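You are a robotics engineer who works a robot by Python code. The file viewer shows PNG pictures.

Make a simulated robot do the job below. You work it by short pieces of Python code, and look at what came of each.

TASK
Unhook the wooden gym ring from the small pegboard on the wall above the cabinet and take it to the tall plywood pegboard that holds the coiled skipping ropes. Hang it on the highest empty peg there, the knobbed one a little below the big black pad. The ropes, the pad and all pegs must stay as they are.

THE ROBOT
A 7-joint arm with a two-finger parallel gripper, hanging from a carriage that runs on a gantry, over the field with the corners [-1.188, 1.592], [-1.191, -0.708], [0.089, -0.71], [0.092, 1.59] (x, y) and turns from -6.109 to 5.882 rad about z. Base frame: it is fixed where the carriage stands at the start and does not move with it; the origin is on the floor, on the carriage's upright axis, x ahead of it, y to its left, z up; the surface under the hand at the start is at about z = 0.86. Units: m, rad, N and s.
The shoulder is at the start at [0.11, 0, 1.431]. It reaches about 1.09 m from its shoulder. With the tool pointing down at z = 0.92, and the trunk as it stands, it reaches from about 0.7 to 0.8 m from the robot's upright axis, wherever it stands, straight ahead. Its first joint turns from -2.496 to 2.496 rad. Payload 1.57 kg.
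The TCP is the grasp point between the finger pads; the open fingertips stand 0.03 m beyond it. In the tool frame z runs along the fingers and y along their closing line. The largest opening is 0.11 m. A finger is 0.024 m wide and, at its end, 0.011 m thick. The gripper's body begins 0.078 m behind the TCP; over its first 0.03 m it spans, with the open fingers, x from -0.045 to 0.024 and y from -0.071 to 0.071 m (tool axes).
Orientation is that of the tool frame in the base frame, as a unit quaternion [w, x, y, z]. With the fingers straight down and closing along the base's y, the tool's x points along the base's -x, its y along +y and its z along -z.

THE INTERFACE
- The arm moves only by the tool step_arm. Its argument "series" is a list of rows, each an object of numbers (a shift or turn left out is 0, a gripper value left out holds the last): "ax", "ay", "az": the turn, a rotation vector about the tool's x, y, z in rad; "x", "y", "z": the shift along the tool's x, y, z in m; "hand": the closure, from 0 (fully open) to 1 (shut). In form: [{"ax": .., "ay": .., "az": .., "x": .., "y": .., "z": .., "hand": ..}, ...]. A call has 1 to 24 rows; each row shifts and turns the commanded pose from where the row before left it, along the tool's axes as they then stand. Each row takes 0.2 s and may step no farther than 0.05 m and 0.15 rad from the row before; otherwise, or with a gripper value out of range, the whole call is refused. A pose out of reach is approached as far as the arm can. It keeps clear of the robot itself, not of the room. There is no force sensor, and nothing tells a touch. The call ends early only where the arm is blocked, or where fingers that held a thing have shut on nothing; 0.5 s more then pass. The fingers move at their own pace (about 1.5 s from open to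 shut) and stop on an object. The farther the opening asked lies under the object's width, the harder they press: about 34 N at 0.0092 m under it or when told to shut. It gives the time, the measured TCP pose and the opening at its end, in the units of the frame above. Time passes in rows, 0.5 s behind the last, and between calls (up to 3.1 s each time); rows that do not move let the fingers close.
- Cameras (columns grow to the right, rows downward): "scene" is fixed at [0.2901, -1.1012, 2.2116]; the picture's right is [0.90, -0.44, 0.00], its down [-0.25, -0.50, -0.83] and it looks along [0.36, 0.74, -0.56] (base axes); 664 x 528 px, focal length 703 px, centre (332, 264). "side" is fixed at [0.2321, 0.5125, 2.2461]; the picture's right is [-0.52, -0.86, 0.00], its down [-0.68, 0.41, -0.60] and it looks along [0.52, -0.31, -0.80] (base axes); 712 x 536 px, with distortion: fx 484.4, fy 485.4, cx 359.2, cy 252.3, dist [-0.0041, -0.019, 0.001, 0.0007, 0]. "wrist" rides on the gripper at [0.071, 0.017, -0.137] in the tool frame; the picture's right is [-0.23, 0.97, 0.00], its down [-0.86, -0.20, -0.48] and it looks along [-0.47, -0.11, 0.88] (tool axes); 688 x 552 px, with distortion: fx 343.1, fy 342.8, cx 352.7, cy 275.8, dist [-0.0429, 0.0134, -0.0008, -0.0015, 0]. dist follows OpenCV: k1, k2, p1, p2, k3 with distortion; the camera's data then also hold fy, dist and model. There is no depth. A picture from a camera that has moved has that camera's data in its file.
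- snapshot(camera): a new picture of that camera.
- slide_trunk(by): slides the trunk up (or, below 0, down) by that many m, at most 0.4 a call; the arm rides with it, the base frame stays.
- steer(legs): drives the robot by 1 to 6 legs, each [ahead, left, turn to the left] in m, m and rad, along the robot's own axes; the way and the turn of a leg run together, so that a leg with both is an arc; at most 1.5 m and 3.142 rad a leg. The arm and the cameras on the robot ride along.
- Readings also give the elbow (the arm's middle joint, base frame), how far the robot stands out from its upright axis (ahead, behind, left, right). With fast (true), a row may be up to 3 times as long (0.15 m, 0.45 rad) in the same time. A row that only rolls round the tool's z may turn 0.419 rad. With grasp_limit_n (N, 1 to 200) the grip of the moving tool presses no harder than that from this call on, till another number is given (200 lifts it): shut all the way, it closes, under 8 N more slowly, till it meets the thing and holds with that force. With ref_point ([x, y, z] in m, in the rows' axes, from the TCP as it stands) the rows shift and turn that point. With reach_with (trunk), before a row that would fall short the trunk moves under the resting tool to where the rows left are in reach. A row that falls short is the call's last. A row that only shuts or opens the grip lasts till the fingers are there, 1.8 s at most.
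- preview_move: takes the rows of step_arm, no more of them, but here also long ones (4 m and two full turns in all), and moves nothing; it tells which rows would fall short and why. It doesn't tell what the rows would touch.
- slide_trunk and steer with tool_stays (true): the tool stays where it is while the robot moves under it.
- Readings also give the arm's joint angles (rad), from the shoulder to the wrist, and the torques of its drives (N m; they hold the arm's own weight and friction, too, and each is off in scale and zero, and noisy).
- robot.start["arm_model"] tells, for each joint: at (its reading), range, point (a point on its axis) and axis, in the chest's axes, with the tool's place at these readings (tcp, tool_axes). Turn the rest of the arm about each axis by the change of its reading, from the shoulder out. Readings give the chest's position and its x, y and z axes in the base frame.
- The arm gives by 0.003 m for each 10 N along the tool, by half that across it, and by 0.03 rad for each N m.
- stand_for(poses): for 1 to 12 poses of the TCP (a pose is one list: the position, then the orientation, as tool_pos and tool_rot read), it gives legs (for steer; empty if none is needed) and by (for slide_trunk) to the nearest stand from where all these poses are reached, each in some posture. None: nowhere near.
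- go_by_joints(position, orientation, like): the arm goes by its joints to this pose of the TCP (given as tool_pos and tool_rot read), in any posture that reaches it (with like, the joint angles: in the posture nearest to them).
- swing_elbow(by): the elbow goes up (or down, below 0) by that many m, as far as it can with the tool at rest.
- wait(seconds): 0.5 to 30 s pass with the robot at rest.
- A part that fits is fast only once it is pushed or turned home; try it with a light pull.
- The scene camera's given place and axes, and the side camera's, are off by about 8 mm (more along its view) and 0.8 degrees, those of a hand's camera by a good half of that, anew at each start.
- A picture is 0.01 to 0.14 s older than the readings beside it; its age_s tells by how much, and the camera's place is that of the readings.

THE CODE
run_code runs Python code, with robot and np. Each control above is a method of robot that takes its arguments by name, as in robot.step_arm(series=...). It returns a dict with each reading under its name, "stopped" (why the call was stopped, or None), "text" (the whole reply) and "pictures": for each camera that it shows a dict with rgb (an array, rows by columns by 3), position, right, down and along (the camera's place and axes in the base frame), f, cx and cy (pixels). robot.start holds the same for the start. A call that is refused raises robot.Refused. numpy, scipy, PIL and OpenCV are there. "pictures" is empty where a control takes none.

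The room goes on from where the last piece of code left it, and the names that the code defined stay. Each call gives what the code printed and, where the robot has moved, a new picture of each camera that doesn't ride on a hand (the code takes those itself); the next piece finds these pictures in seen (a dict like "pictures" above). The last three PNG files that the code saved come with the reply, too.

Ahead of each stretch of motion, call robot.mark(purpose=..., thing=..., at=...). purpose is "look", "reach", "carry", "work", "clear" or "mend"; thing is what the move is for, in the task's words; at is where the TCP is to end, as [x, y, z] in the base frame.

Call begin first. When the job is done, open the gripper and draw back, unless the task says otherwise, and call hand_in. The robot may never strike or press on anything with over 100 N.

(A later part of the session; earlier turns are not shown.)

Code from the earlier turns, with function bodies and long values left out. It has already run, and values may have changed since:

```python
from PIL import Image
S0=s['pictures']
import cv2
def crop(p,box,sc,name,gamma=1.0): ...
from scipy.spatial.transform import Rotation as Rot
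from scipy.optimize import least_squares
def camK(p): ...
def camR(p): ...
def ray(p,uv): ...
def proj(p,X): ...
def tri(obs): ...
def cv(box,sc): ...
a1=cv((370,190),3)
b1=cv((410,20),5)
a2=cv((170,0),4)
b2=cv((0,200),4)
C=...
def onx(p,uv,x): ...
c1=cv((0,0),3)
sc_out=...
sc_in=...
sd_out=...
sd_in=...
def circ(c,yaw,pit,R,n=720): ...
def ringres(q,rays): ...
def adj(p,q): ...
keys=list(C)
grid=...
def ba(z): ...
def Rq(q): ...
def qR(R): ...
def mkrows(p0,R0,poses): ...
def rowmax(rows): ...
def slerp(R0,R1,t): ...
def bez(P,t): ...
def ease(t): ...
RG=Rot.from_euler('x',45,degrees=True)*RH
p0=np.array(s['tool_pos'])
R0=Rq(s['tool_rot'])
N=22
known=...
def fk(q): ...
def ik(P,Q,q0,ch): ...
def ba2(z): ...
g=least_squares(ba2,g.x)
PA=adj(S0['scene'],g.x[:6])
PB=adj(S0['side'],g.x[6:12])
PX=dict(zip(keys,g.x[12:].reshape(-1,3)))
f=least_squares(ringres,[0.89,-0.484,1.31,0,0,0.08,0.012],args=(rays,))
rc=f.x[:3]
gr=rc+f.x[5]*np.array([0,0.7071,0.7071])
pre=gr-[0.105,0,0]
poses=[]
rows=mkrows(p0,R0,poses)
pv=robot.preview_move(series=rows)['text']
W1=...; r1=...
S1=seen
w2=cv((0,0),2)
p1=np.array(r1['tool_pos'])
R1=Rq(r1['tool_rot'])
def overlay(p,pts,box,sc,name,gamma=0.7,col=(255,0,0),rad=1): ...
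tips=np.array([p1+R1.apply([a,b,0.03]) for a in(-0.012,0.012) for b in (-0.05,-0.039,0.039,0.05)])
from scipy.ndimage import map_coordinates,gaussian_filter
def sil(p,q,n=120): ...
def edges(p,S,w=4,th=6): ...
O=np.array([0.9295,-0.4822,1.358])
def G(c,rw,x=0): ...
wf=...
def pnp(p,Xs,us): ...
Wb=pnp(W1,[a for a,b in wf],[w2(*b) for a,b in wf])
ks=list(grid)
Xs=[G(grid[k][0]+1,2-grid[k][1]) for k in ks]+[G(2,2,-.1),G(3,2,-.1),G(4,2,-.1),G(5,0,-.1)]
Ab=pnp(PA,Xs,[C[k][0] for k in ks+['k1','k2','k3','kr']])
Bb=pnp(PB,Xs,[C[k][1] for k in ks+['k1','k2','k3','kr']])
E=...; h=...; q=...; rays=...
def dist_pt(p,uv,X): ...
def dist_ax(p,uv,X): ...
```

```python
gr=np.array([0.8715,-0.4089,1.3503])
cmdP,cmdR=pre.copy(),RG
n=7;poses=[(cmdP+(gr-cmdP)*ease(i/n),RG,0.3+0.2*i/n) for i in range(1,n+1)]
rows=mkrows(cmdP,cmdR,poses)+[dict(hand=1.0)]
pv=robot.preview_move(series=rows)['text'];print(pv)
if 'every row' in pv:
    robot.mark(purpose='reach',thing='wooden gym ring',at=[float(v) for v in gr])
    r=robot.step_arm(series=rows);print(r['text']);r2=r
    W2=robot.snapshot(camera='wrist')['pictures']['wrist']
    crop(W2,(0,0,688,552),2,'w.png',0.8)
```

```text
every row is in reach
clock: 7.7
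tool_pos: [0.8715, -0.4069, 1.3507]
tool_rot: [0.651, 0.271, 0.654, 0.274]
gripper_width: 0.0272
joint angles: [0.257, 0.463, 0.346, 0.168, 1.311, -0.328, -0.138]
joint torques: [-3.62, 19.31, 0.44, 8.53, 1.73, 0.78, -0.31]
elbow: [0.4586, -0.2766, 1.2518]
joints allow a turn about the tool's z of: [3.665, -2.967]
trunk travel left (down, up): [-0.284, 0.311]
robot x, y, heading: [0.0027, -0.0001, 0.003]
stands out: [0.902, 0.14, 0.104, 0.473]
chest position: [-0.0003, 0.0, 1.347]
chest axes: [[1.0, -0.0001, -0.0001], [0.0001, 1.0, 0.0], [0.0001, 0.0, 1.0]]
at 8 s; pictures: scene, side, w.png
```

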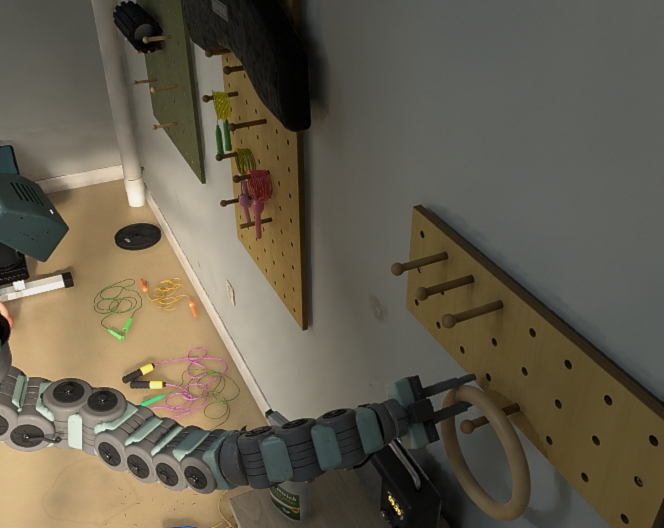

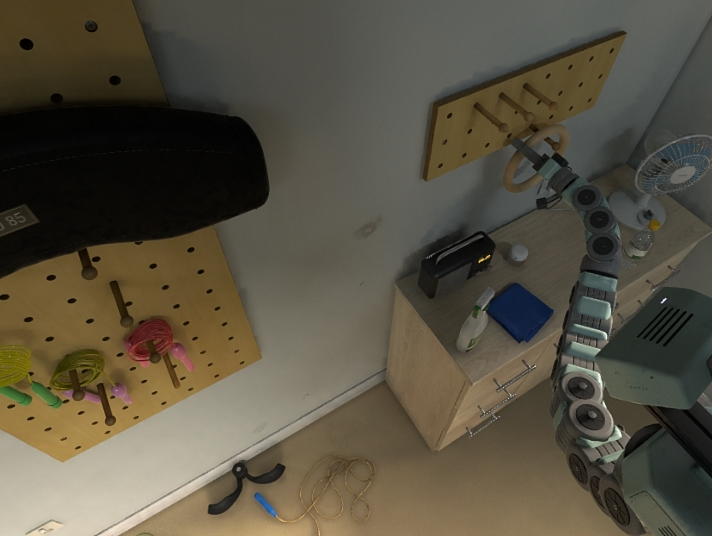

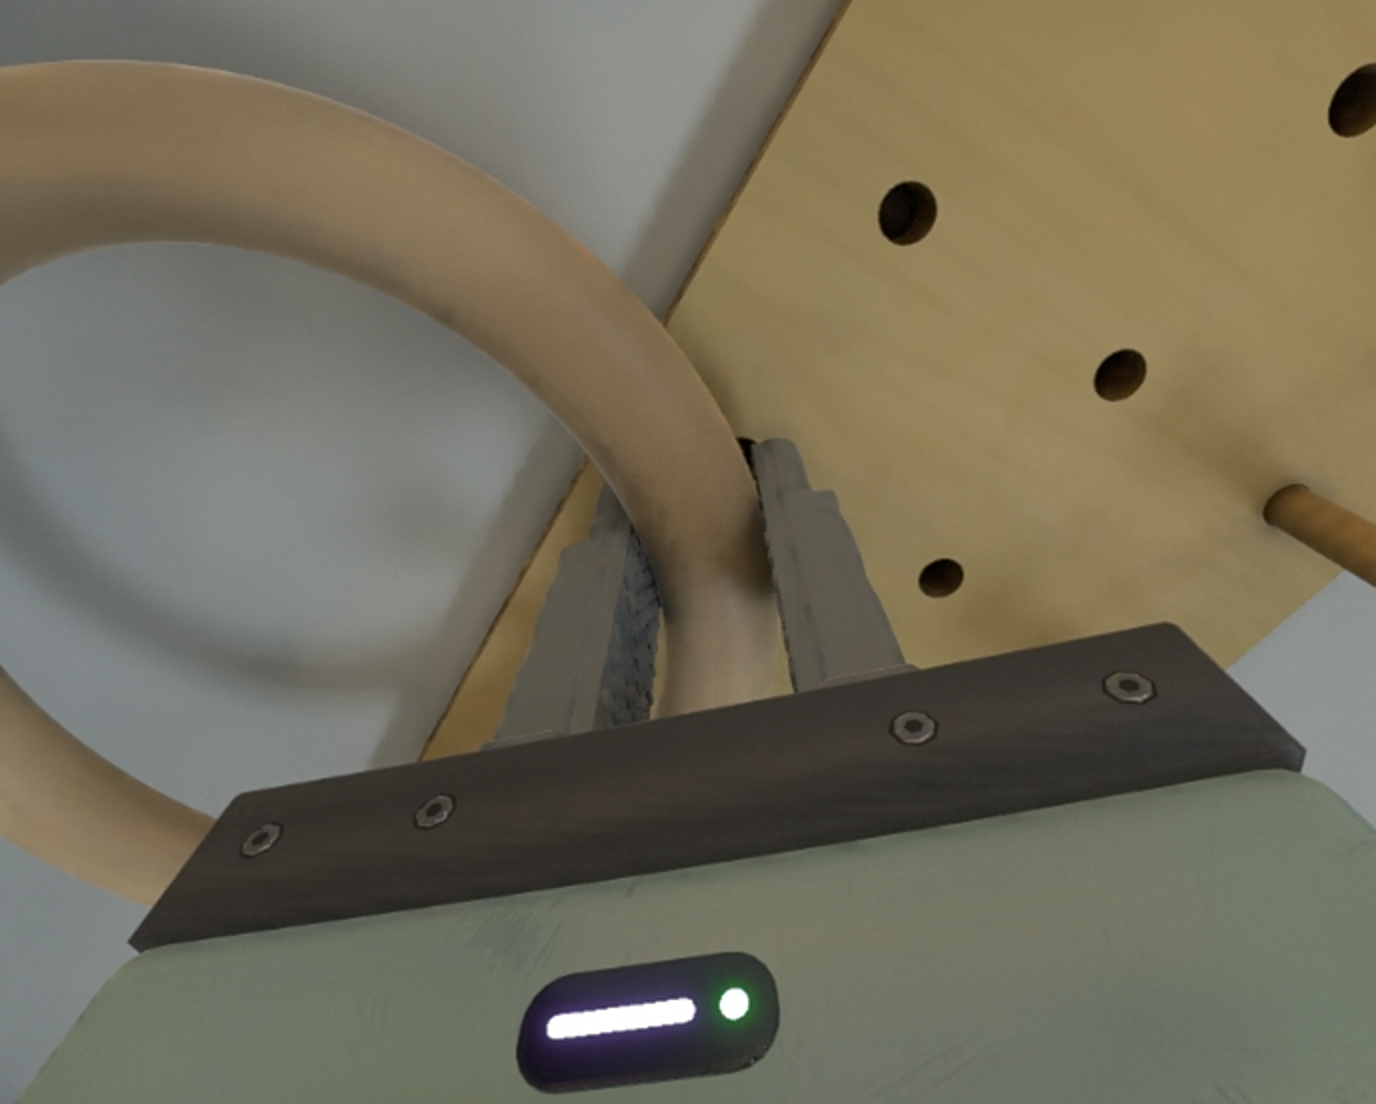

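```python
cmdP,cmdR=gr.copy(),RG
RT=Rot.from_euler('y',11,degrees=True)*RG
out=np.array([0.75,gr[1],gr[2]+0.097])
n=16;poses=[]
for i in range(1,n+1):
    t=i/n
    poses.append((bez([cmdP,cmdP+[0,0,0.04],cmdP+[-0.115,0,0.025],out],ease(t)),slerp(RG,RT,ease((t-0.4)/0.6)),1.0))
print(np.array([p[0]-cmdP for p in poses]).round(3))
rows=mkrows(cmdP,cmdR,poses)
pv=robot.preview_move(series=rows+mkrows(out,RT,[(out+[0.11,0,0],RT,1),(out+[0.11,0,-0.02],RG,1)]))['text'];print(pv)
if 'every row' in pv:
    robot.mark(purpose='carry',thing='wooden gym ring',at=[0.85,0.733,1.432])
    r=robot.step_arm(series=rows);print(r['text']);r3=r
    cmdP,cmdR=out.copy(),RT
    W3=robot.snapshot(camera='wrist')['pictures']['wrist']
    crop(W3,(0,0,688,552),2,'w.png',0.8)
```

```text
[[-0.     0.     0.001]
 [-0.001  0.     0.005]
 [-0.003  0.     0.01 ]
 [-0.008  0.     0.015]
 [-0.016  0.     0.021]
 [-0.027 -0.     0.026]
 [-0.042  0.     0.031]
 [-0.058  0.     0.036]
 [-0.075  0.     0.043]
 [-0.09  -0.     0.05 ]
 [-0.102  0.     0.059]
 [-0.111  0.     0.069]
 [-0.117  0.     0.079]
 [-0.12   0.     0.088]
 [-0.121  0.     0.095]
 [-0.122  0.     0.097]]
every row is in reach
clock: 11.2
tool_pos: [0.7493, -0.4081, 1.4461]
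tool_rot: [0.588, 0.295, 0.713, 0.243]
gripper_width: 0.0274
joint angles: [0.209, 0.51, 0.511, 0.244, 1.203, -0.504, 0.222]
joint torques: [-2.61, 17.18, 0.21, 8.28, 1.74, 2.82, -0.41]
elbow: [0.393, -0.2956, 1.3338]
joints allow a turn about the tool's z of: [2.967, -3.316]
trunk travel left (down, up): [-0.284, 0.311]
robot x, y, heading: [0.0027, -0.0001, 0.003]
stands out: [0.783, 0.14, 0.104, 0.472]
chest position: [-0.0004, 0.0001, 1.3468]
chest axes: [[1.0, 0.0, -0.0003], [0.0, 1.0, 0.0002], [0.0003, -0.0002, 1.0]]
at 11 s; pictures: scene, side, w.png
```

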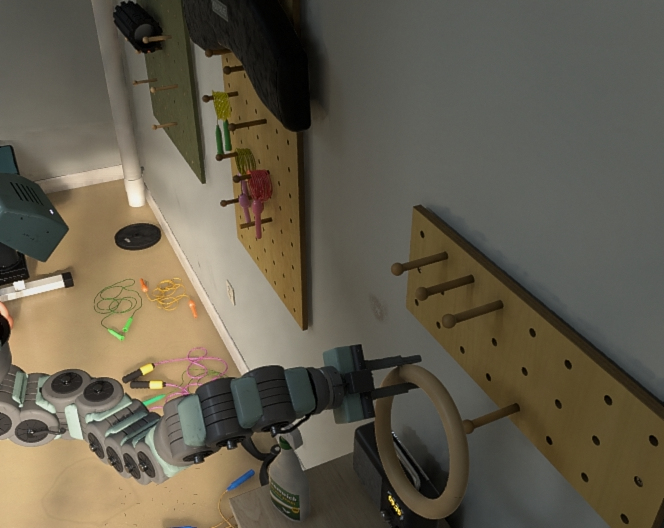

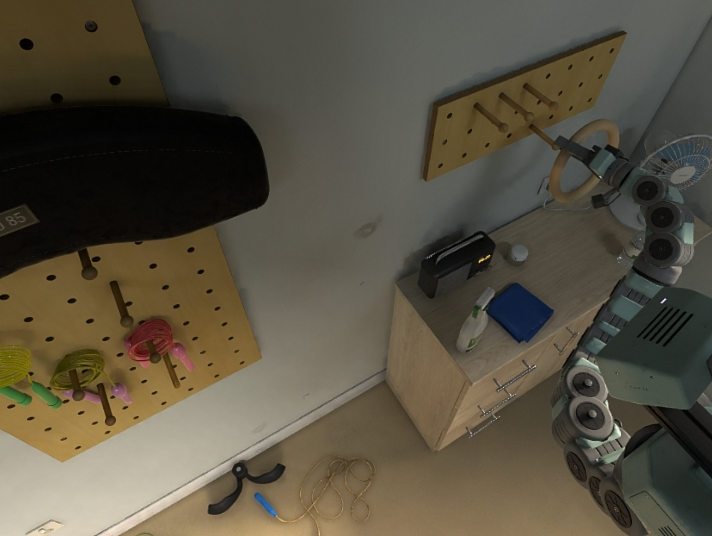

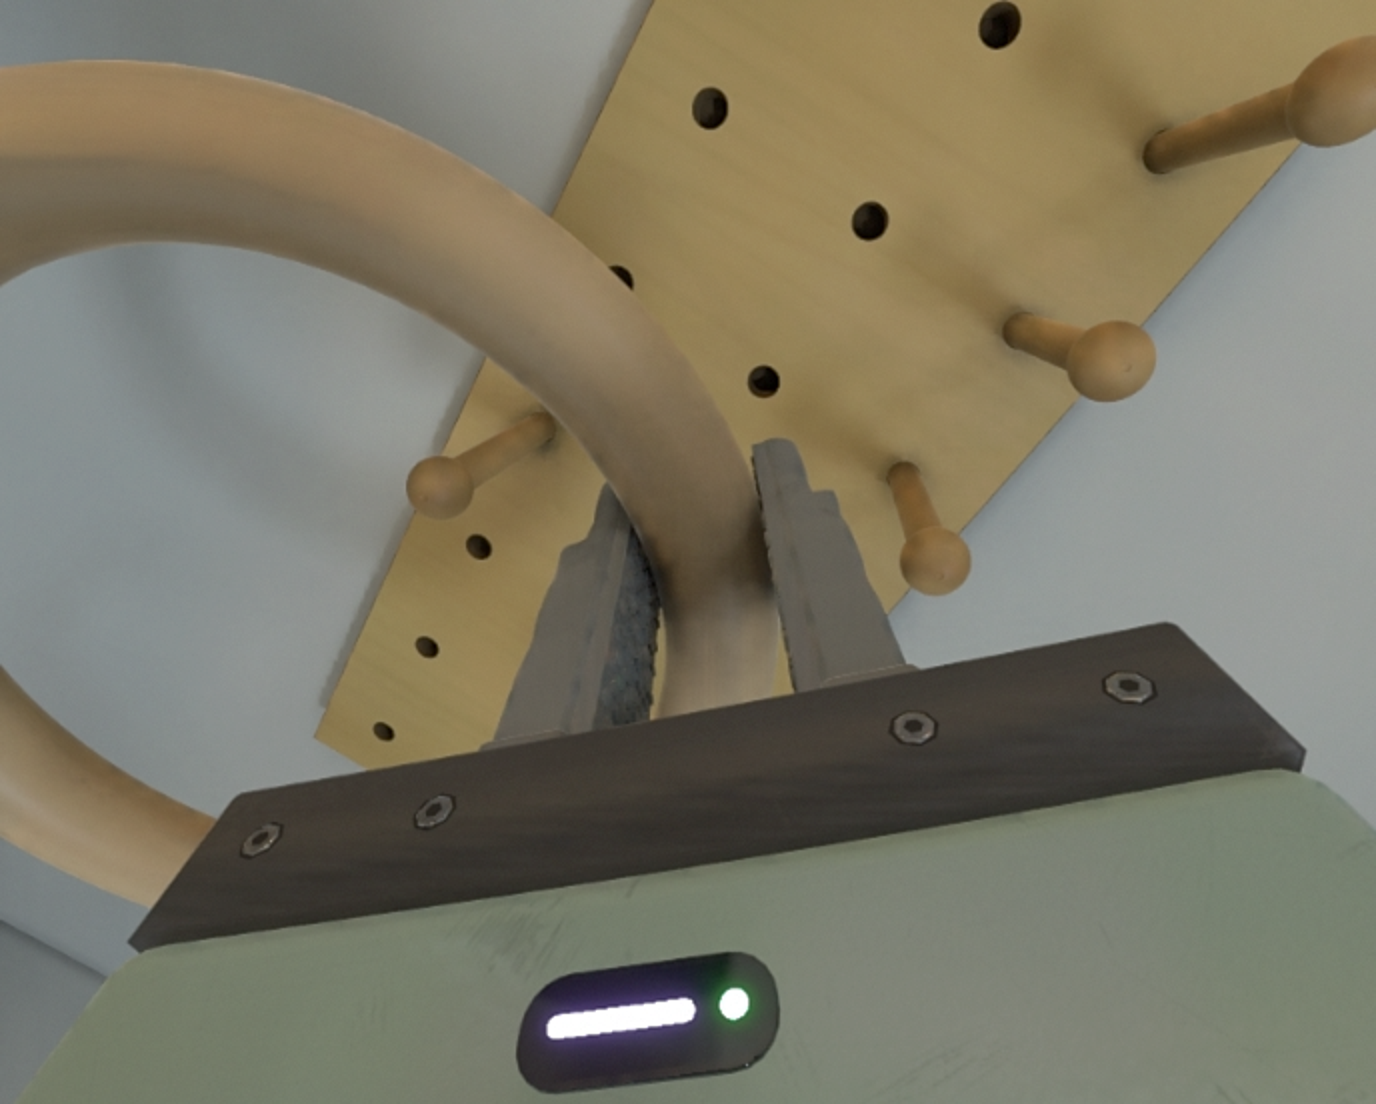

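```python
S3=seen
robot.mark(purpose='carry',thing='wooden gym ring',at=[0.85,0.733,1.432])
r=robot.steer(legs=[[0.0,1.141,0.0]]);print(r['text']);r4=r
W4=robot.snapshot(camera='wrist')['pictures']['wrist']
crop(W4,(0,0,688,552),2,'w.png',0.8)
```

```text
clock: 17.1
tool_pos: [0.7492, 0.7487, 1.4451]
tool_rot: [0.587, 0.295, 0.713, 0.245]
gripper_width: 0.0274
joint angles: [0.208, 0.51, 0.511, 0.244, 1.203, -0.504, 0.222]
joint torques: [-2.37, 17.85, -0.45, 8.55, 1.72, 2.84, -0.43]
elbow: [0.3876, 0.8609, 1.3343]
trunk travel left (down, up): [-0.284, 0.311]
robot x, y, heading: [-0.0019, 1.1552, 0.0]
stands out: [0.783, 0.14, 0.104, 0.472]
chest position: [-0.0018, 1.1558, 1.3468]
chest axes: [[1.0, 0.0033, -0.0002], [-0.0033, 1.0, -0.0001], [0.0002, 0.0001, 1.0]]
at 17 s; pictures: scene, side, w.png
```

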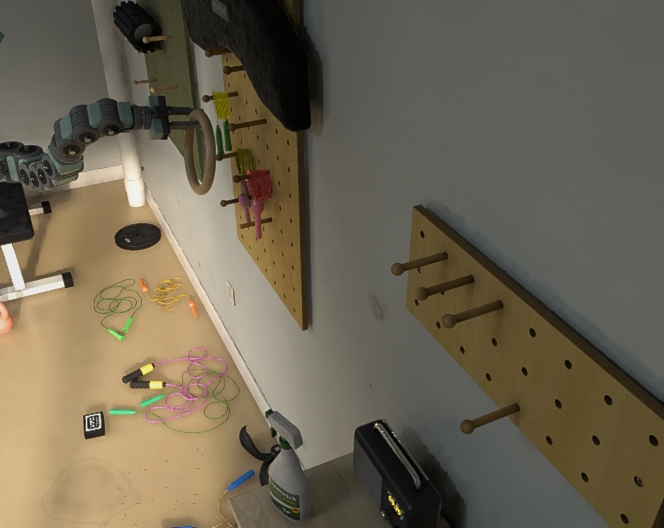

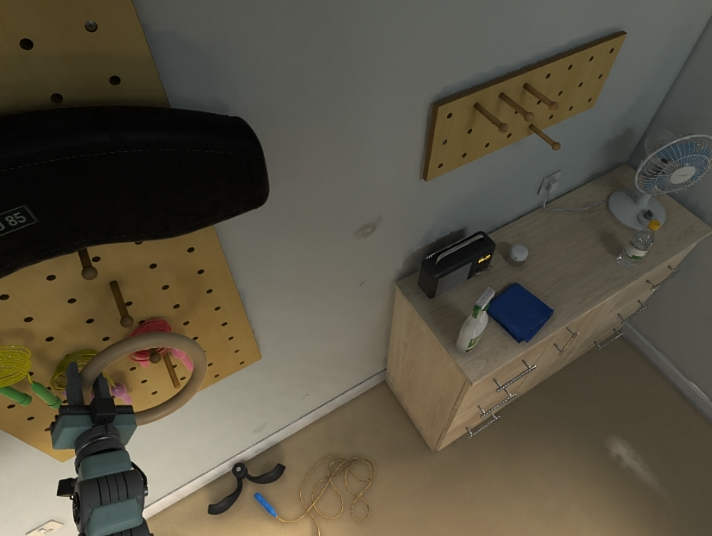

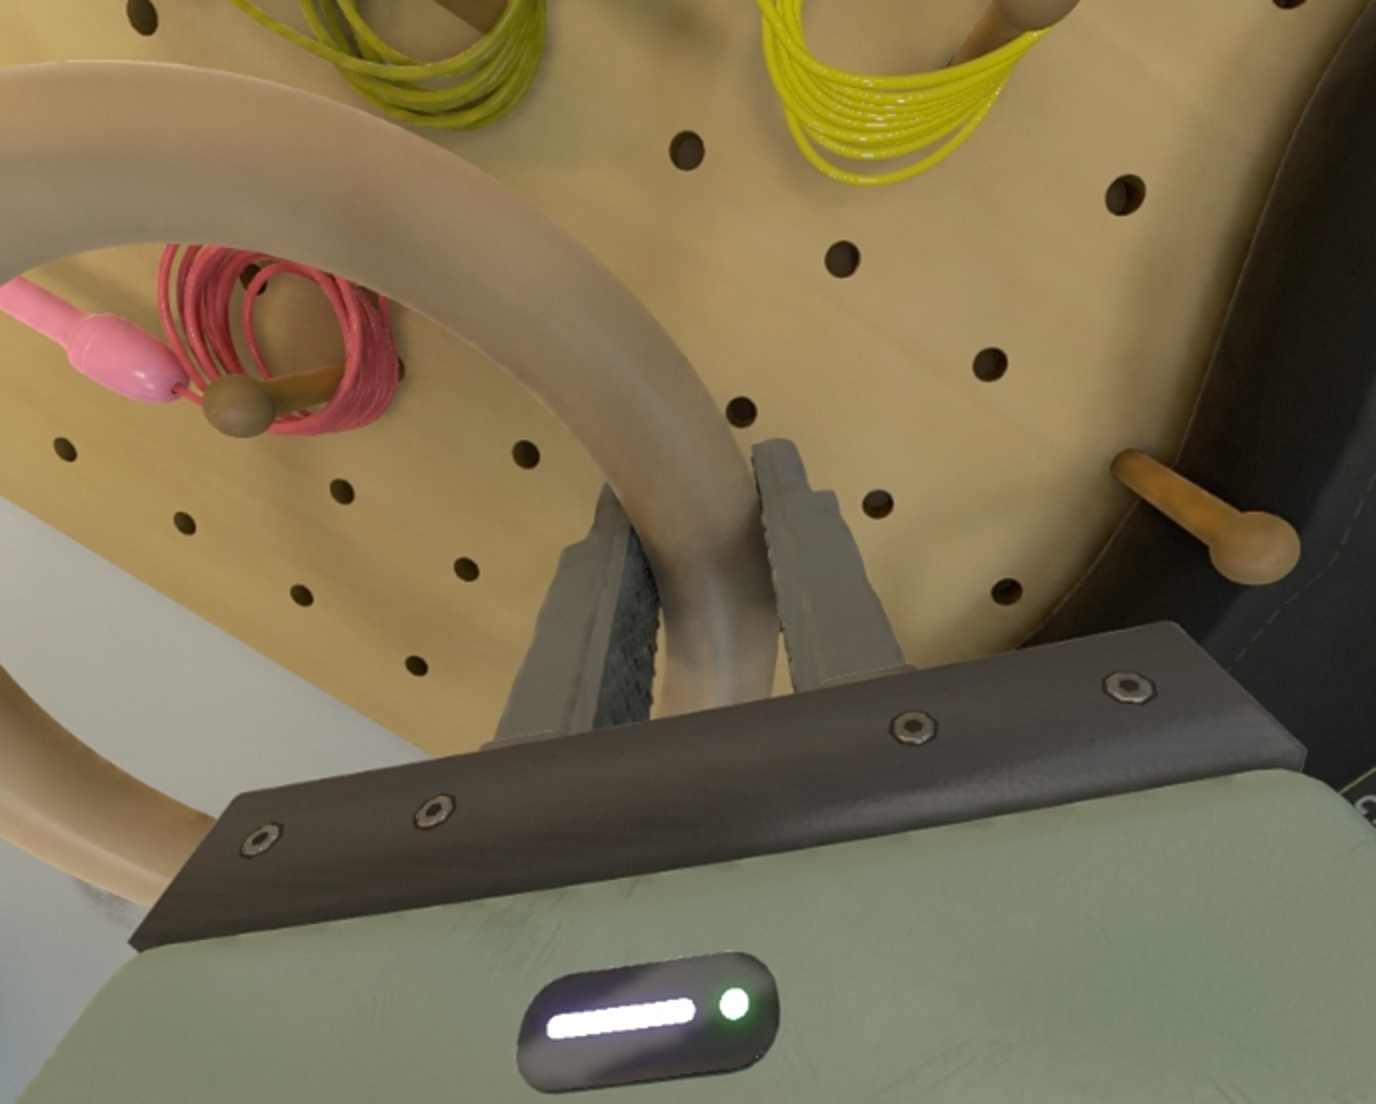

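```python
S4=seen
OT=np.array([0.9345,0.6596,1.439])   # foot of target peg
def T(c,rw,x=0): return OT+np.array([x,c*0.08,rw*0.08])
def refine(p,uv,rad):
    im=p['rgb'].astype(float)[:,:,0];u=np.array(uv,float)
    yy,xx=np.mgrid[:im.shape[0],:im.shape[1]]
    for it in range(3):
        d=np.hypot(xx-u[0],yy-u[1]);bg=np.median(im[(d>rad)&(d<rad+2)]);w=np.clip((0.85*bg-im)/(0.25*bg),0,1)*(d<=rad)
        u=np.array([(w*xx).sum(),(w*yy).sum()])/w.sum()
    return u
allT=[(c,rw) for c in range(-2,5) for rw in range(-7,7)]
def match(p,us,fn=T,al=allT):
    P=proj(p,np.array([fn(*a) for a in al]));ok=np.array([ (fn(*a)-p['position'])@p['along']/np.linalg.norm(fn(*a)-p['position'])>0.55 for a in al]);out=[]
    for u in us:
        d=np.linalg.norm(P-u,axis=1)+1e3*~ok;out.append((al[d.argmin()],round(d.min(),1)))
    return out
h4=[refine(W4,w2(*u),13) for u in [(687,150),(842,259),(1125,194),(990,364),(525,454),(342,491),(185,523),(65,449),(301,595),(466,569),(416,665),(1006,591)]]+[w2(741,411),w2(877,503),w2(142,16)]
m4=match(W4,h4);print(m4)
W4b=pnp(W4,[T(*m[0]) for m in m4],h4)
print('knob proj',(proj(W4b,[T(0,2,-.1),T(0,-2,-.1),T(0,0,-.1)])+.5)*2,' seen (1254,548),(239,406)')
allG=[(c,rw) for c in range(1,9) for rw in range(3)]
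h3=[refine(W3,w2(*u),13) for u in [(710,107),(870,220),(764,381),(478,546),(427,647),(383,731)]]+[w2(1000,24)]
m3=match(W3,h3,G,allG);print(m3)
W3b=pnp(W3,[G(*m[0]) for m in m3]+[G(5,0,-.1),G(4,2,-.1),G(3,2,-.1)],h3+[w2(440,487),w2(935,562),w2(1111,361)])
W4b=pnp(W4,[T(*m[0]) for m in m4]+[T(0,2,-.1),T(0,-2,-.1)],h4+[w2(1254,548),w2(239,406)])
# fixed cameras on the tall board grid
hs=[refine(S0['side'],b2(*u),7) for u in [(204,311),(763,199),(612,264),(287,403),(113,477),(661,349),(803,287),(359,484),(198,556),(706,425),(837,365),(869,434),(897,496),(923,553),(424,555),(744,493),(779,554),(811,609),(947,605),(967,651),(841,657),(867,703),(122,874),(192,917),(255,956),(312,990),(324,851),(576,725),(618,771),(655,813),(544,869)]]+[c1(79,132),c1(344,240)]
ms=match(PB,hs);print([m[1] for m in ms])
kn={'K1':(0,2),'K2':(0,0),'Kred':(0,-2),'Kol':(2,-2),'Klow':(2,-4)}
Bt=pnp(PB,[T(*m[0]) for m in ms]+[T(*kn[k],-.1) for k in kn],hs+[C[k][1] for k in kn])
ha=[a2(*u) for u in [(471,568),(427,525),(476,678),(432,632),(391,590),(351,548),(480,782),(484,882),(441,832),(487,978),(446,927),(344,444),(307,408)]]
ma=match(PA,ha);print(ma)
At=pnp(PA,[T(*m[0]) for m in ma]+[T(*kn[k],-.1) for k in kn],ha+[C[k][0] for k in kn])
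for k in kn: print(k,(tri([(At,C[k][0]),(Bt,C[k][1])])[0]-OT).round(4))
p4=np.array(r4['tool_pos']);R4=Rq(r4['tool_rot'])
def fitring(cams,q):
    for it in range(3):
        E=[(p,edges(p,[(u,n) for u,n in sil(p,q) if 3<u[0]<p['rgb'].shape[1]-3 and 3<u[1]<p['rgb'].shape[0]-3],w=(8 if p['f']<400 and it==0 else 2.5),th=8)) for p in cams]
        rays=[ray(p,u) for p,e in E for u in e]
        h=least_squares(lambda z:ringres(np.r_[z,0.1037,0.0138],rays),q[:5],loss='cauchy',f_scale=0.0005);q=np.r_[h.x,0.1037,0.0138]
    print(q.round(4),np.median(abs(h.fun)),[len(e) for p,e in E]);return q
def wr(p,im): p=dict(p);p['rgb']=im['rgb'];return p
q0=np.r_[p4+R4.apply([0,-0.1037,0]),0,np.radians(11.5),0.1037,0.0138];print(q0)
q4=fitring([W4b,wr(At,S4['scene']),wr(Bt,S4['side'])],q0)
overlay(wr(At,S4['scene']),[u for u,n in sil(At,q4)],(160,80,300,220),8,'a.png',0.6,rad=2)
overlay(wr(Bt,S4['side']),[u for u,n in sil(Bt,q4)],(50,270,230,450),6,'b.png',0.6,rad=2)
overlay(W4b,[u for u,n in sil(W4b,q4) if abs(u).max()<2000],(0,0,688,552),2,'w.png',rad=2)
```

```text
[((2, -1), np.float64(1.6)), ((2, 0), np.float64(0.8)), ((3, 1), np.float64(2.3)), ((2, 1), np.float64(1.0)), ((0, -1), np.float64(1.5)), ((-1, -2), np.float64(2.5)), ((-2, -3), np.float64(3.5)), ((-2, -4), np.float64(4.7)), ((-2, -2), np.float64(2.5)), ((-1, -1), np.float64(1.6)), ((-2, -1), np.float64(1.8)), ((1, 2), np.float64(1.6)), ((1, 0), np.float64(0.7)), ((1, 1), np.float64(0.6)), ((1, -4), np.float64(6.9))]
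[ 0.0036  0.0003 -0.0025  0.0033 -0.0088 -0.0025] 0.2690510565695957
knob proj [[930.28039182 836.94917185]
 [239.6405712  406.01513298]
 [601.66236295 633.80789608]]  seen (1254,548),(239,406)
[((3, 0), np.float64(2.1)), ((3, 1), np.float64(2.3)), ((4, 1), np.float64(2.3)), ((6, 0), np.float64(2.0)), ((7, 0), np.float64(2.0)), ((8, 0), np.float64(2.0)), ((2, 1), np.float64(2.3))]
[ 0.0004 -0.001  -0.0034  0.0029 -0.005   0.0004] 0.1430835260774517
[-0.0249 -0.13   -0.0133  0.0919 -0.0252  0.3078] 29.557154032049137
[np.float64(0.4), np.float64(0.6), np.float64(0.6), np.float64(0.5), np.float64(0.3), np.float64(0.6), np.float64(0.6), np.float64(0.3), np.float64(0.1), np.float64(0.5), np.float64(0.5), np.float64(0.5), np.float64(0.6), np.float64(0.5), np.float64(0.3), np.float64(0.3), np.float64(0.4), np.float64(0.5), np.float64(0.6), np.float64(0.4), np.float64(0.3), np.float64(0.3), np.float64(0.2), np.float64(0.2), np.float64(0.1), np.float64(0.3), np.float64(0.1), np.float64(0.2), np.float64(0.1), np.float64(0.2), np.float64(0.2), np.float64(0.9), np.float64(0.7)]
[ 0.0011 -0.0013 -0.0004 -0.0008 -0.0003  0.0036] 0.12599429061852788
[((-2, 0), np.float64(0.3)), ((-1, 0), np.float64(0.5)), ((-2, -1), np.float64(0.4)), ((-1, -1), np.float64(0.4)), ((0, -1), np.float64(0.8)), ((1, -1), np.float64(0.5)), ((-2, -2), np.float64(0.3)), ((-2, -3), np.float64(0.3)), ((-1, -3), np.float64(0.3)), ((-2, -4), np.float64(0.6)), ((-1, -4), np.float64(0.6)), ((1, 0), np.float64(0.4)), ((2, 0), np.float64(0.7))]
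[ 0.0058 -0.0007  0.0002 -0.001  -0.0028  0.0047] 0.16055250661844514
K1 [-0.1006 -0.0003  0.1602]
K2 [-0.1004  0.0002  0.0004]
Kred [-0.1001 -0.0005 -0.1591]
Kol [-0.0997  0.1599 -0.1596]
Klow [-0.1005  0.1599 -0.3187]
[0.73540359 0.67549854 1.37295504 0.         0.20071286 0.1037
 0.0138    ]
[ 7.3810e-01  6.7670e-01  1.3742e+00 -4.0000e-04  1.8700e-01  1.0370e-01
  1.3800e-02] 0.0004928845604081277 [23, 226, 197]
at 17 s; pictures: a.png, b.png, w.png
```

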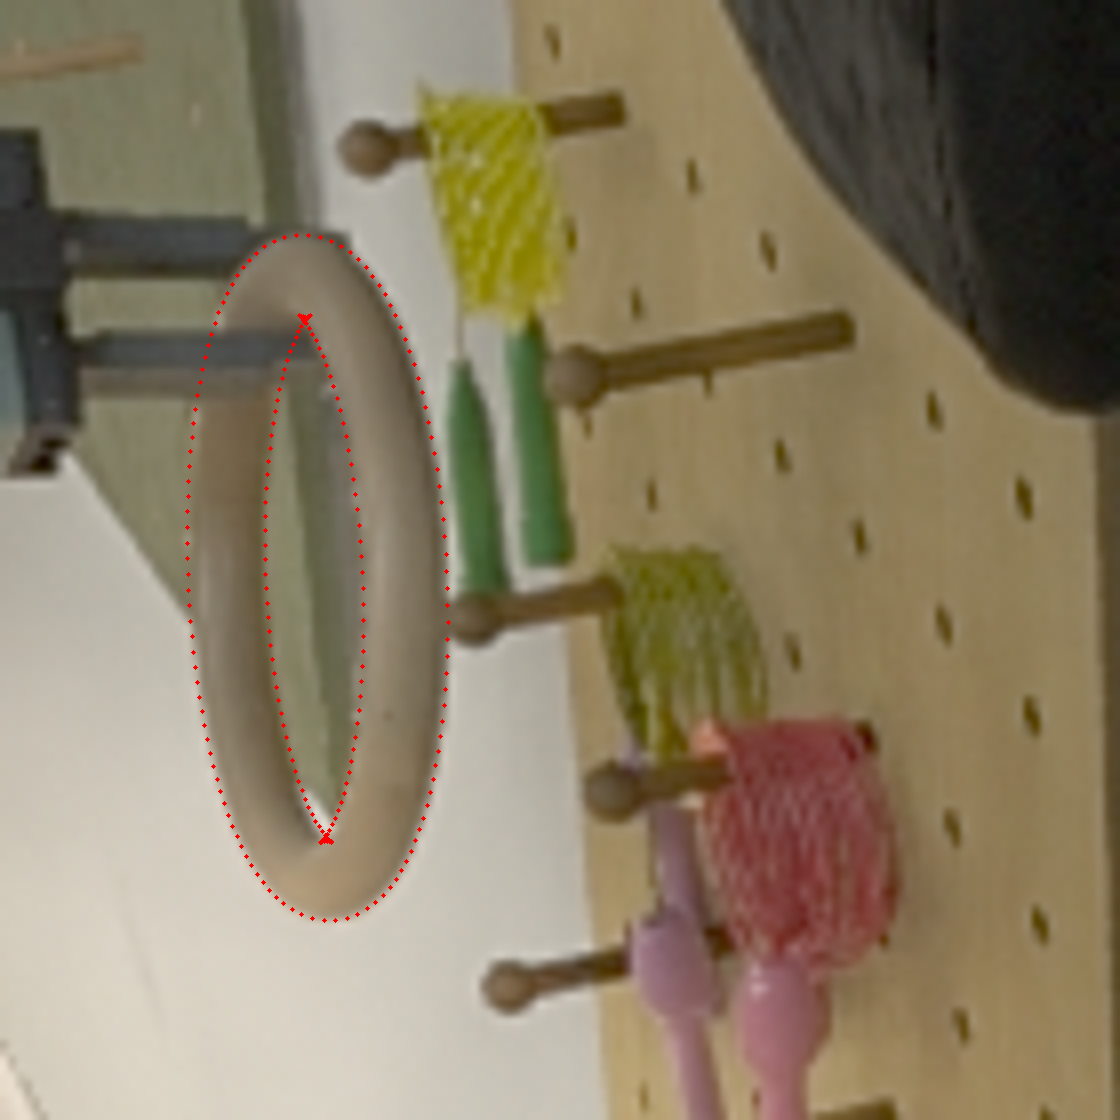

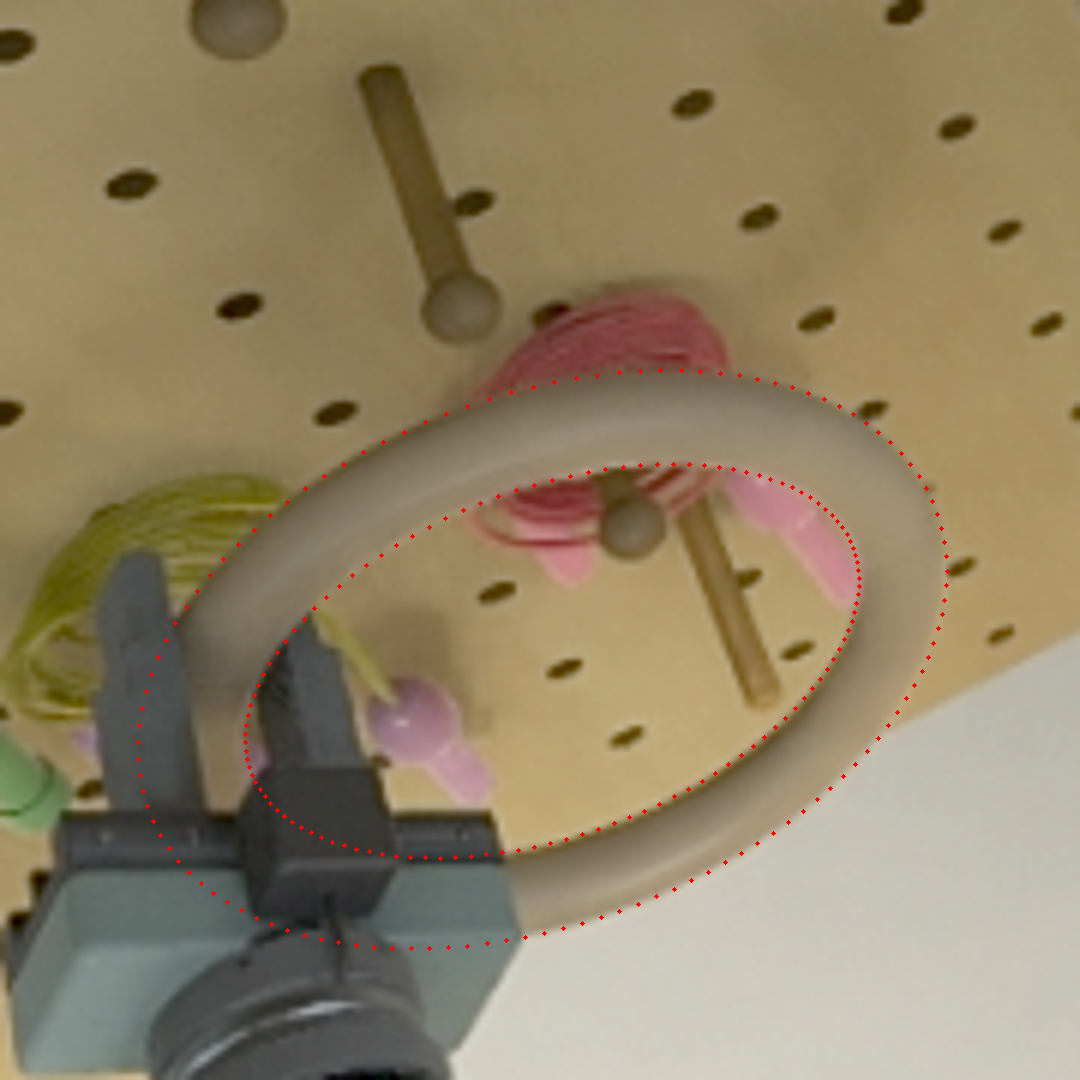

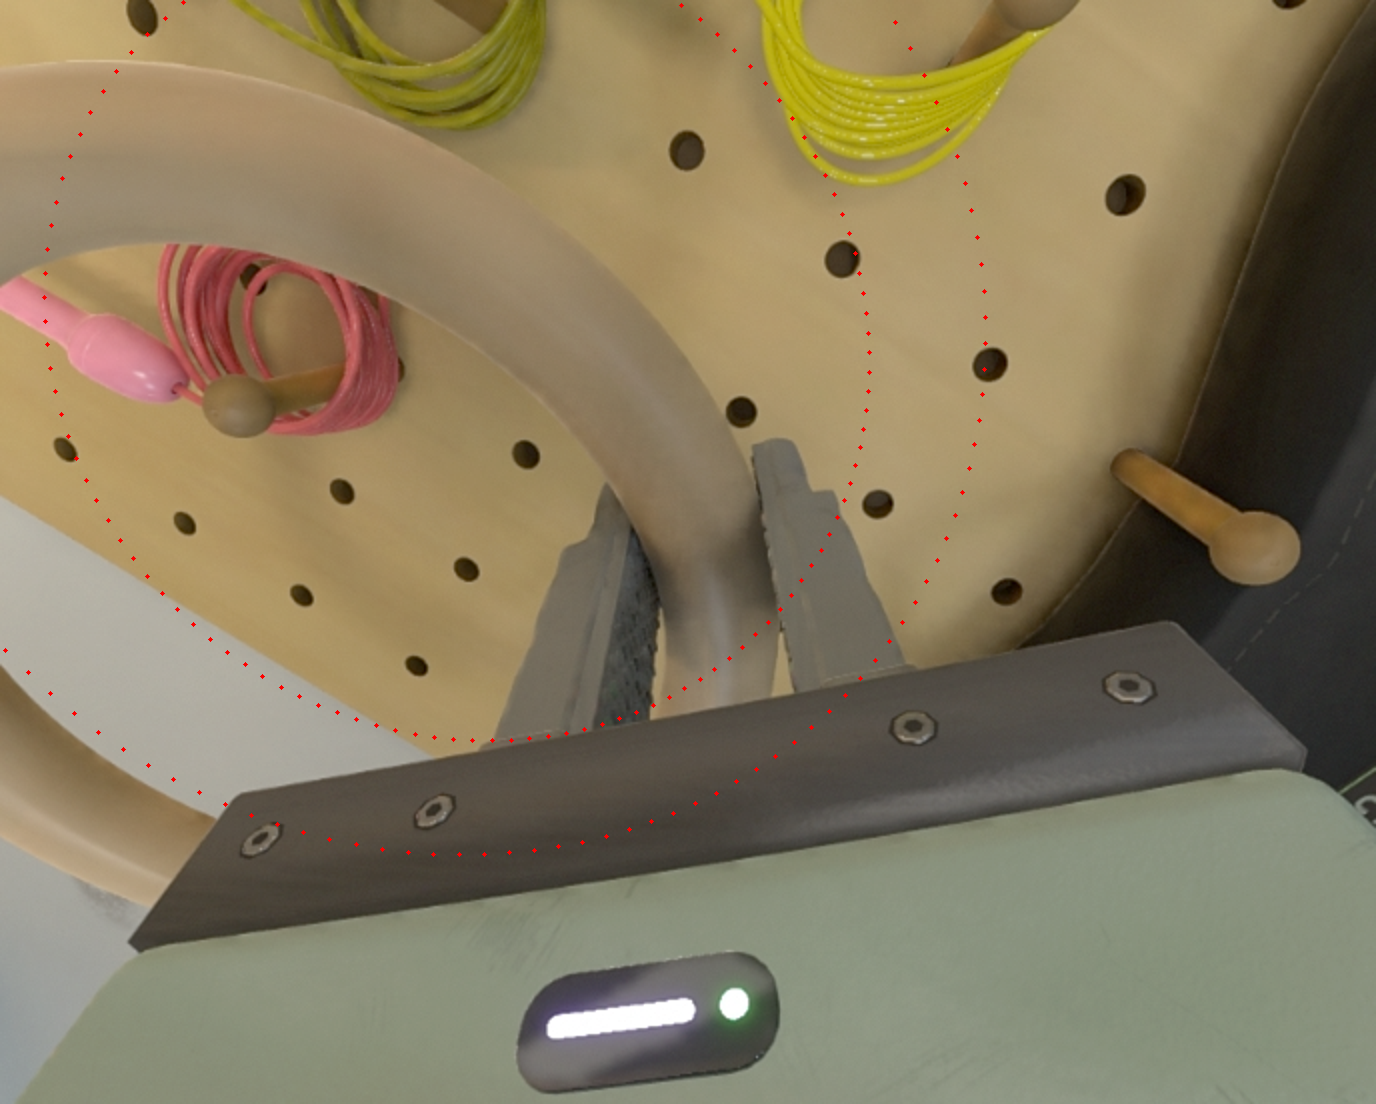

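```python
W4b=pnp(W4,[T(*m[0]) for m in m4]+[T(2,2,-.1),T(0,-2,-.1)],h4+[w2(1254,548),w2(239,406)])
q4w=fitring([W4b],q4)
q4=fitring([W4b,wr(At,S4['scene']),wr(Bt,S4['side'])],q4)
# knob radii by edge fit
def knob(p,X,r0=0.0115):
    o=np.array(p['position']);e=(X-o)/np.linalg.norm(X-o);a=np.cross(e,[0,0,1]);a/=np.linalg.norm(a);b=np.cross(e,a)
    t=np.linspace(0,2*np.pi,60,endpoint=False);u=proj(p,X+r0*(np.outer(np.cos(t),a)+np.outer(np.sin(t),b)));n=u-proj(p,X);n/=np.linalg.norm(n,axis=1)[:,None]
    E=edges(p,list(zip(u,n)),w=2.5,th=6)
    h=least_squares(lambda z:[dist_pt(p,v,X+a*z[0]+b*z[1])-z[2] for v in E],[0,0,r0],loss='cauchy',f_scale=0.0002);return (a*h.x[0]+b*h.x[1]).round(4),round(h.x[2],4)
print('tall',knob(W4b,T(2,2,-.1)),knob(W4b,T(0,-2,-.1)));print('small',knob(W3b,G(5,0,-.1)),knob(W3b,G(4,2,-.1)),knob(W3b,G(3,2,-.1)))
def shaft(p,X,xs):
    o=np.array(p['position']);n=np.cross(X-o,[1,0,0]);n/=np.linalg.norm(n);out=[]
    for sg in(1,-1):
        S=[]
        for x in xs:
            u=proj(p,X+[x,0,0]+sg*n*0.0072)[0];d=u-proj(p,X+[x,0,0])[0];S.append((u,d/np.linalg.norm(d)))
        out.append(np.median([abs(dist_ax(p,v,X)) for v in edges(p,S,2.5,5)]))
    return np.round(out,4)
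print('shaft tall',shaft(W4b,T(2,2),np.linspace(-.08,-.03,10)),'small',shaft(W3b,G(2,2),np.linspace(-.08,-.03,10)))
crop(W4,(0,100,220,240),6,'w.png',0.8)
crop(S0['side'],(110,300,210,400),11,'b.png',0.6)
overlay(At,proj(At,[T(0,-2,x)+[0,0,dz] for x in (-.1,-.08,-.07,-.06,-.05) for dz in (0,-0.026,-0.06)]),(225,160,295,230),14,'a.png',0.6,col=(0,255,255),rad=3)
```

```text
[ 0.0037  0.0004 -0.0023  0.0033 -0.0084 -0.0026] 0.25664341820157033
[ 0.7382  0.6766  1.3753 -0.0014  0.1924  0.1037  0.0138] 0.00013303901370026287 [100]
[ 7.3810e-01  6.7650e-01  1.3744e+00 -6.0000e-04  1.8710e-01  1.0370e-01
  1.3800e-02] 0.00048500665243278104 [92, 226, 199]
tall (array([ 0.    , -0.0002, -0.0001]), np.float64(0.0119)) (array([ 0.0001, -0.    ,  0.0002]), np.float64(0.0118))
small (array([ 0.0001, -0.0001,  0.0003]), np.float64(0.0117)) (array([-0., -0.,  0.]), np.float64(0.0117)) (array([-0.    , -0.0003,  0.0001]), np.float64(0.0117))
shaft tall [0.0073 0.0076] small [0.0067 0.0074]
at 17 s; pictures: w.png, b.png, a.png
```

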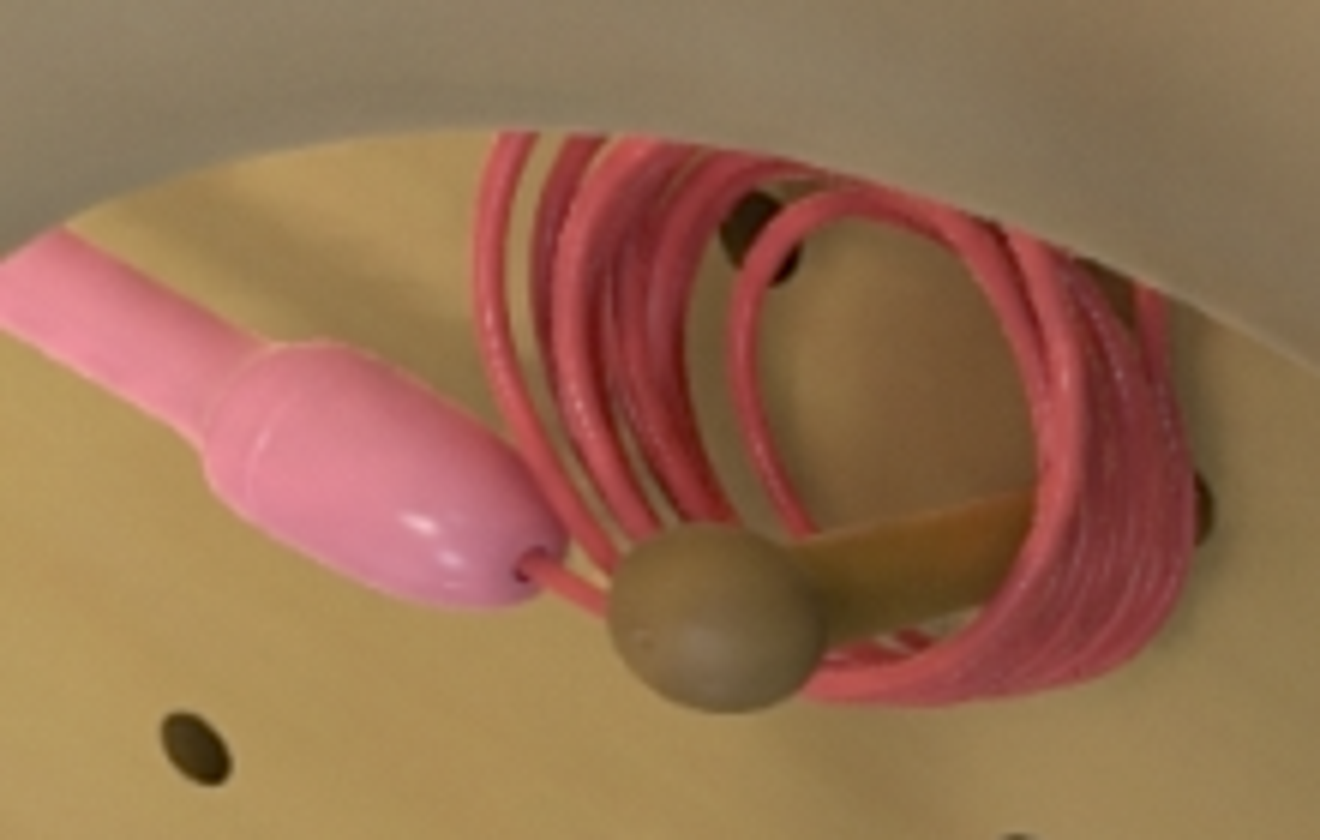

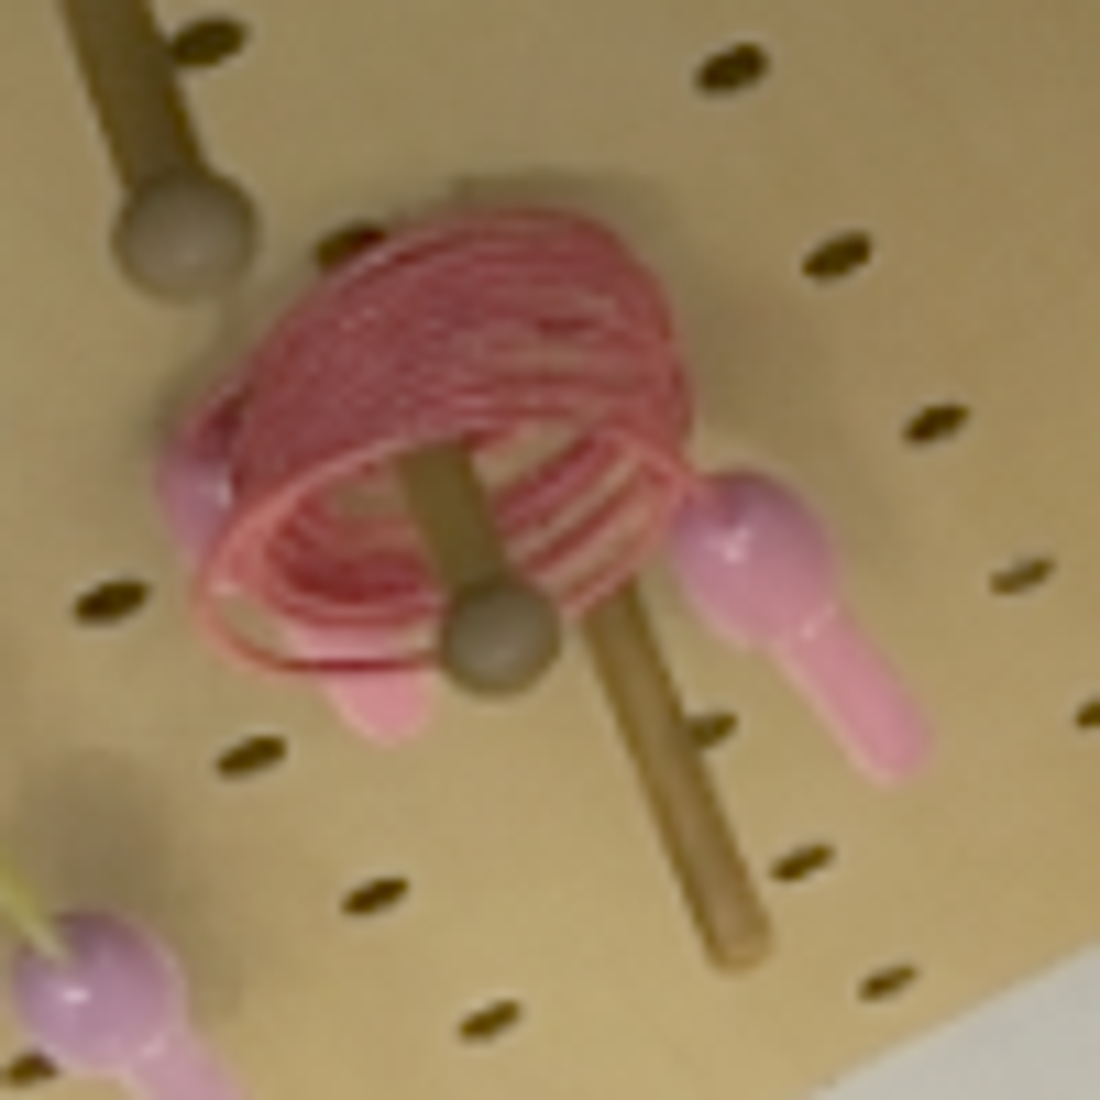

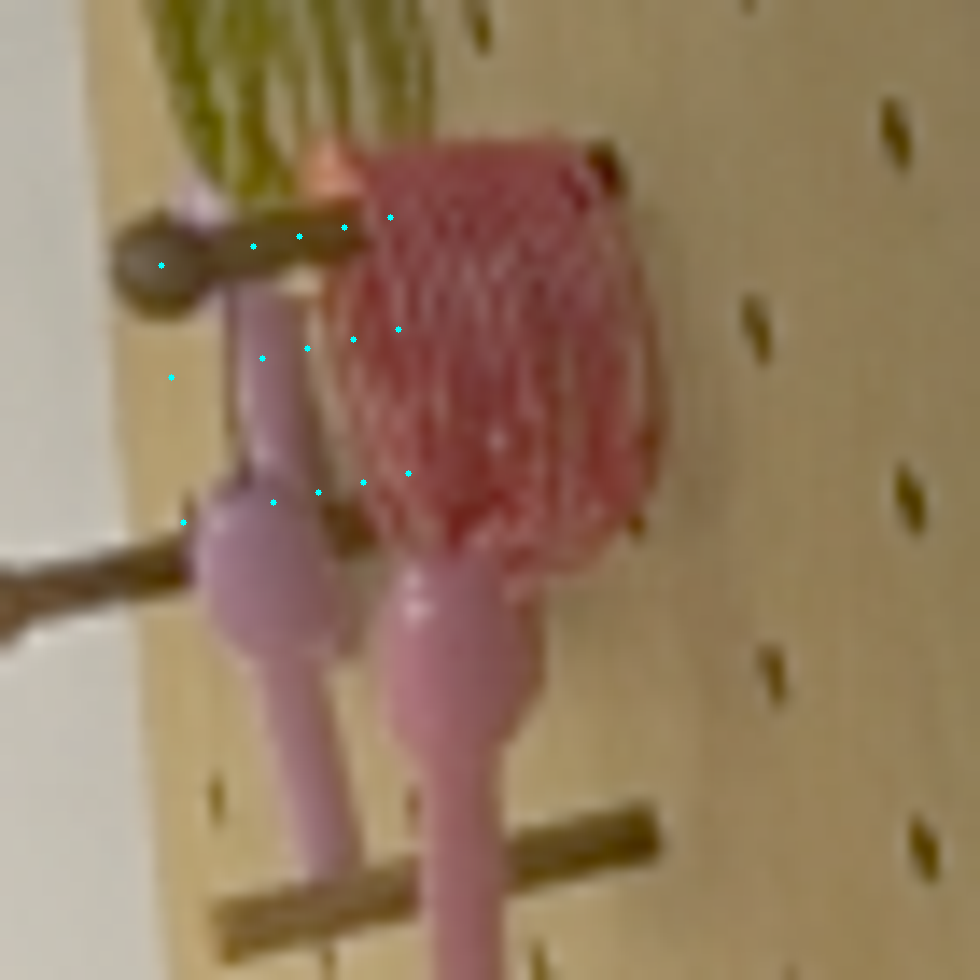

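```python
def ringM(q): return Rot.from_euler('zy',[q[3],q[4]])
qq=(q4+q4w)/2
M4=ringM(qq);A0=qq[:3]+M4.apply([0,0,0.104])
def toolpose(A,M,ref):
    A0,M0,p,R=ref;D=M*M0.inv();return A+D.apply(p-A0),D*R
def clear(A,M):
    t=np.linspace(0,2*np.pi,720);P=A+M.apply(0.104*np.c_[0*t,np.sin(t),np.cos(t)-1]);o=[]
    for rw in (0,-2):
        K=T(0,rw,-.1);o.append(np.linalg.norm(P-K,axis=1).min()-0.026)
        Q=np.c_[np.clip(P[:,0],K[0],OT[0]),0*t+K[1],0*t+K[2]];o.append(np.linalg.norm(P-Q,axis=1).min()-0.0215)
    return (np.array(o)*1000).round(1)
ref=(A0,M4,p4,R4)
Ah=np.array([0.852,OT[1],1.4655]);Mh=Rot.from_euler('y',12.5,degrees=True)
n=14;poses=[]
for i in range(1,n+1):
    t=ease(i/n);A=bez([A0,[0.80,OT[1],1.477],[0.846,OT[1],1.481],Ah],t);M=slerp(M4,Mh,t)
    poses.append((*toolpose(A,M,ref),1.0));print(A.round(4),clear(A,M))
rows=mkrows(p4,R4,poses);pv=robot.preview_move(series=rows)['text'];print(pv,poses[-1][0])
if 'every row' in pv:
    robot.mark(purpose='carry',thing='wooden gym ring',at=[0.848,0.732,1.429])
    r=robot.step_arm(series=rows);print(r['text']);r5=r
    W5=robot.snapshot(camera='wrist')['pictures']['wrist']
    crop(W5,(0,0,688,552),2,'w.png',0.8)
```

```text
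[0.7596 0.6758 1.477 ] [57.6 62.1 88.  92.5]
[0.7648 0.6739 1.4771] [53.  57.5 83.1 87.6]
[0.7728 0.6712 1.4771] [46.2 50.7 75.6 80.1]
[0.783  0.6683 1.4773] [38.  42.5 66.  70.5]
[0.7946 0.6656 1.4774] [29.3 33.8 55.  59.5]
[0.8067 0.6634 1.4774] [21.4 25.9 43.5 48. ]
[0.8185 0.6617 1.4771] [15.3 19.8 32.4 36.9]
[0.829  0.6606 1.4762] [11.6 16.1 22.7 27.2]
[0.8376 0.66   1.4747] [ 9.8 14.2 14.9 19.4]
[0.8441 0.6597 1.4726] [ 8.9 12.1  9.7 14.2]
[0.8483 0.6596 1.4702] [ 8.1  9.7  6.8 11.3]
[0.8506 0.6596 1.4679] [ 7.1  7.4  5.9 10.4]
[0.8517 0.6596 1.4662] [ 6.2  5.7  6.  10.5]
[0.852  0.6596 1.4655] [ 5.8  5.   6.1 10.6]
every row is in reach [0.84246758 0.73173054 1.43384868]
clock: 20.2
tool_pos: [0.8426, 0.7319, 1.4368]
tool_rot: [0.577, 0.297, 0.721, 0.242]
gripper_width: 0.0274
joint angles: [0.403, 0.574, 0.257, 0.143, 0.901, -0.429, 0.07]
joint torques: [-3.18, 22.63, -0.83, 10.81, 1.81, 2.67, -0.31]
elbow: [0.4503, 0.8602, 1.3733]
joints allow a turn about the tool's z of: [3.142, -3.142]
trunk travel left (down, up): [-0.284, 0.311]
robot x, y, heading: [-0.0019, 1.1554, 0.0]
stands out: [0.877, 0.14, 0.104, 0.492]
chest position: [-0.0027, 1.155, 1.3467]
chest axes: [[1.0, 0.0033, -0.0003], [-0.0033, 1.0, 0.0002], [0.0003, -0.0002, 1.0]]
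at 20 s; pictures: scene, side, w.png
```

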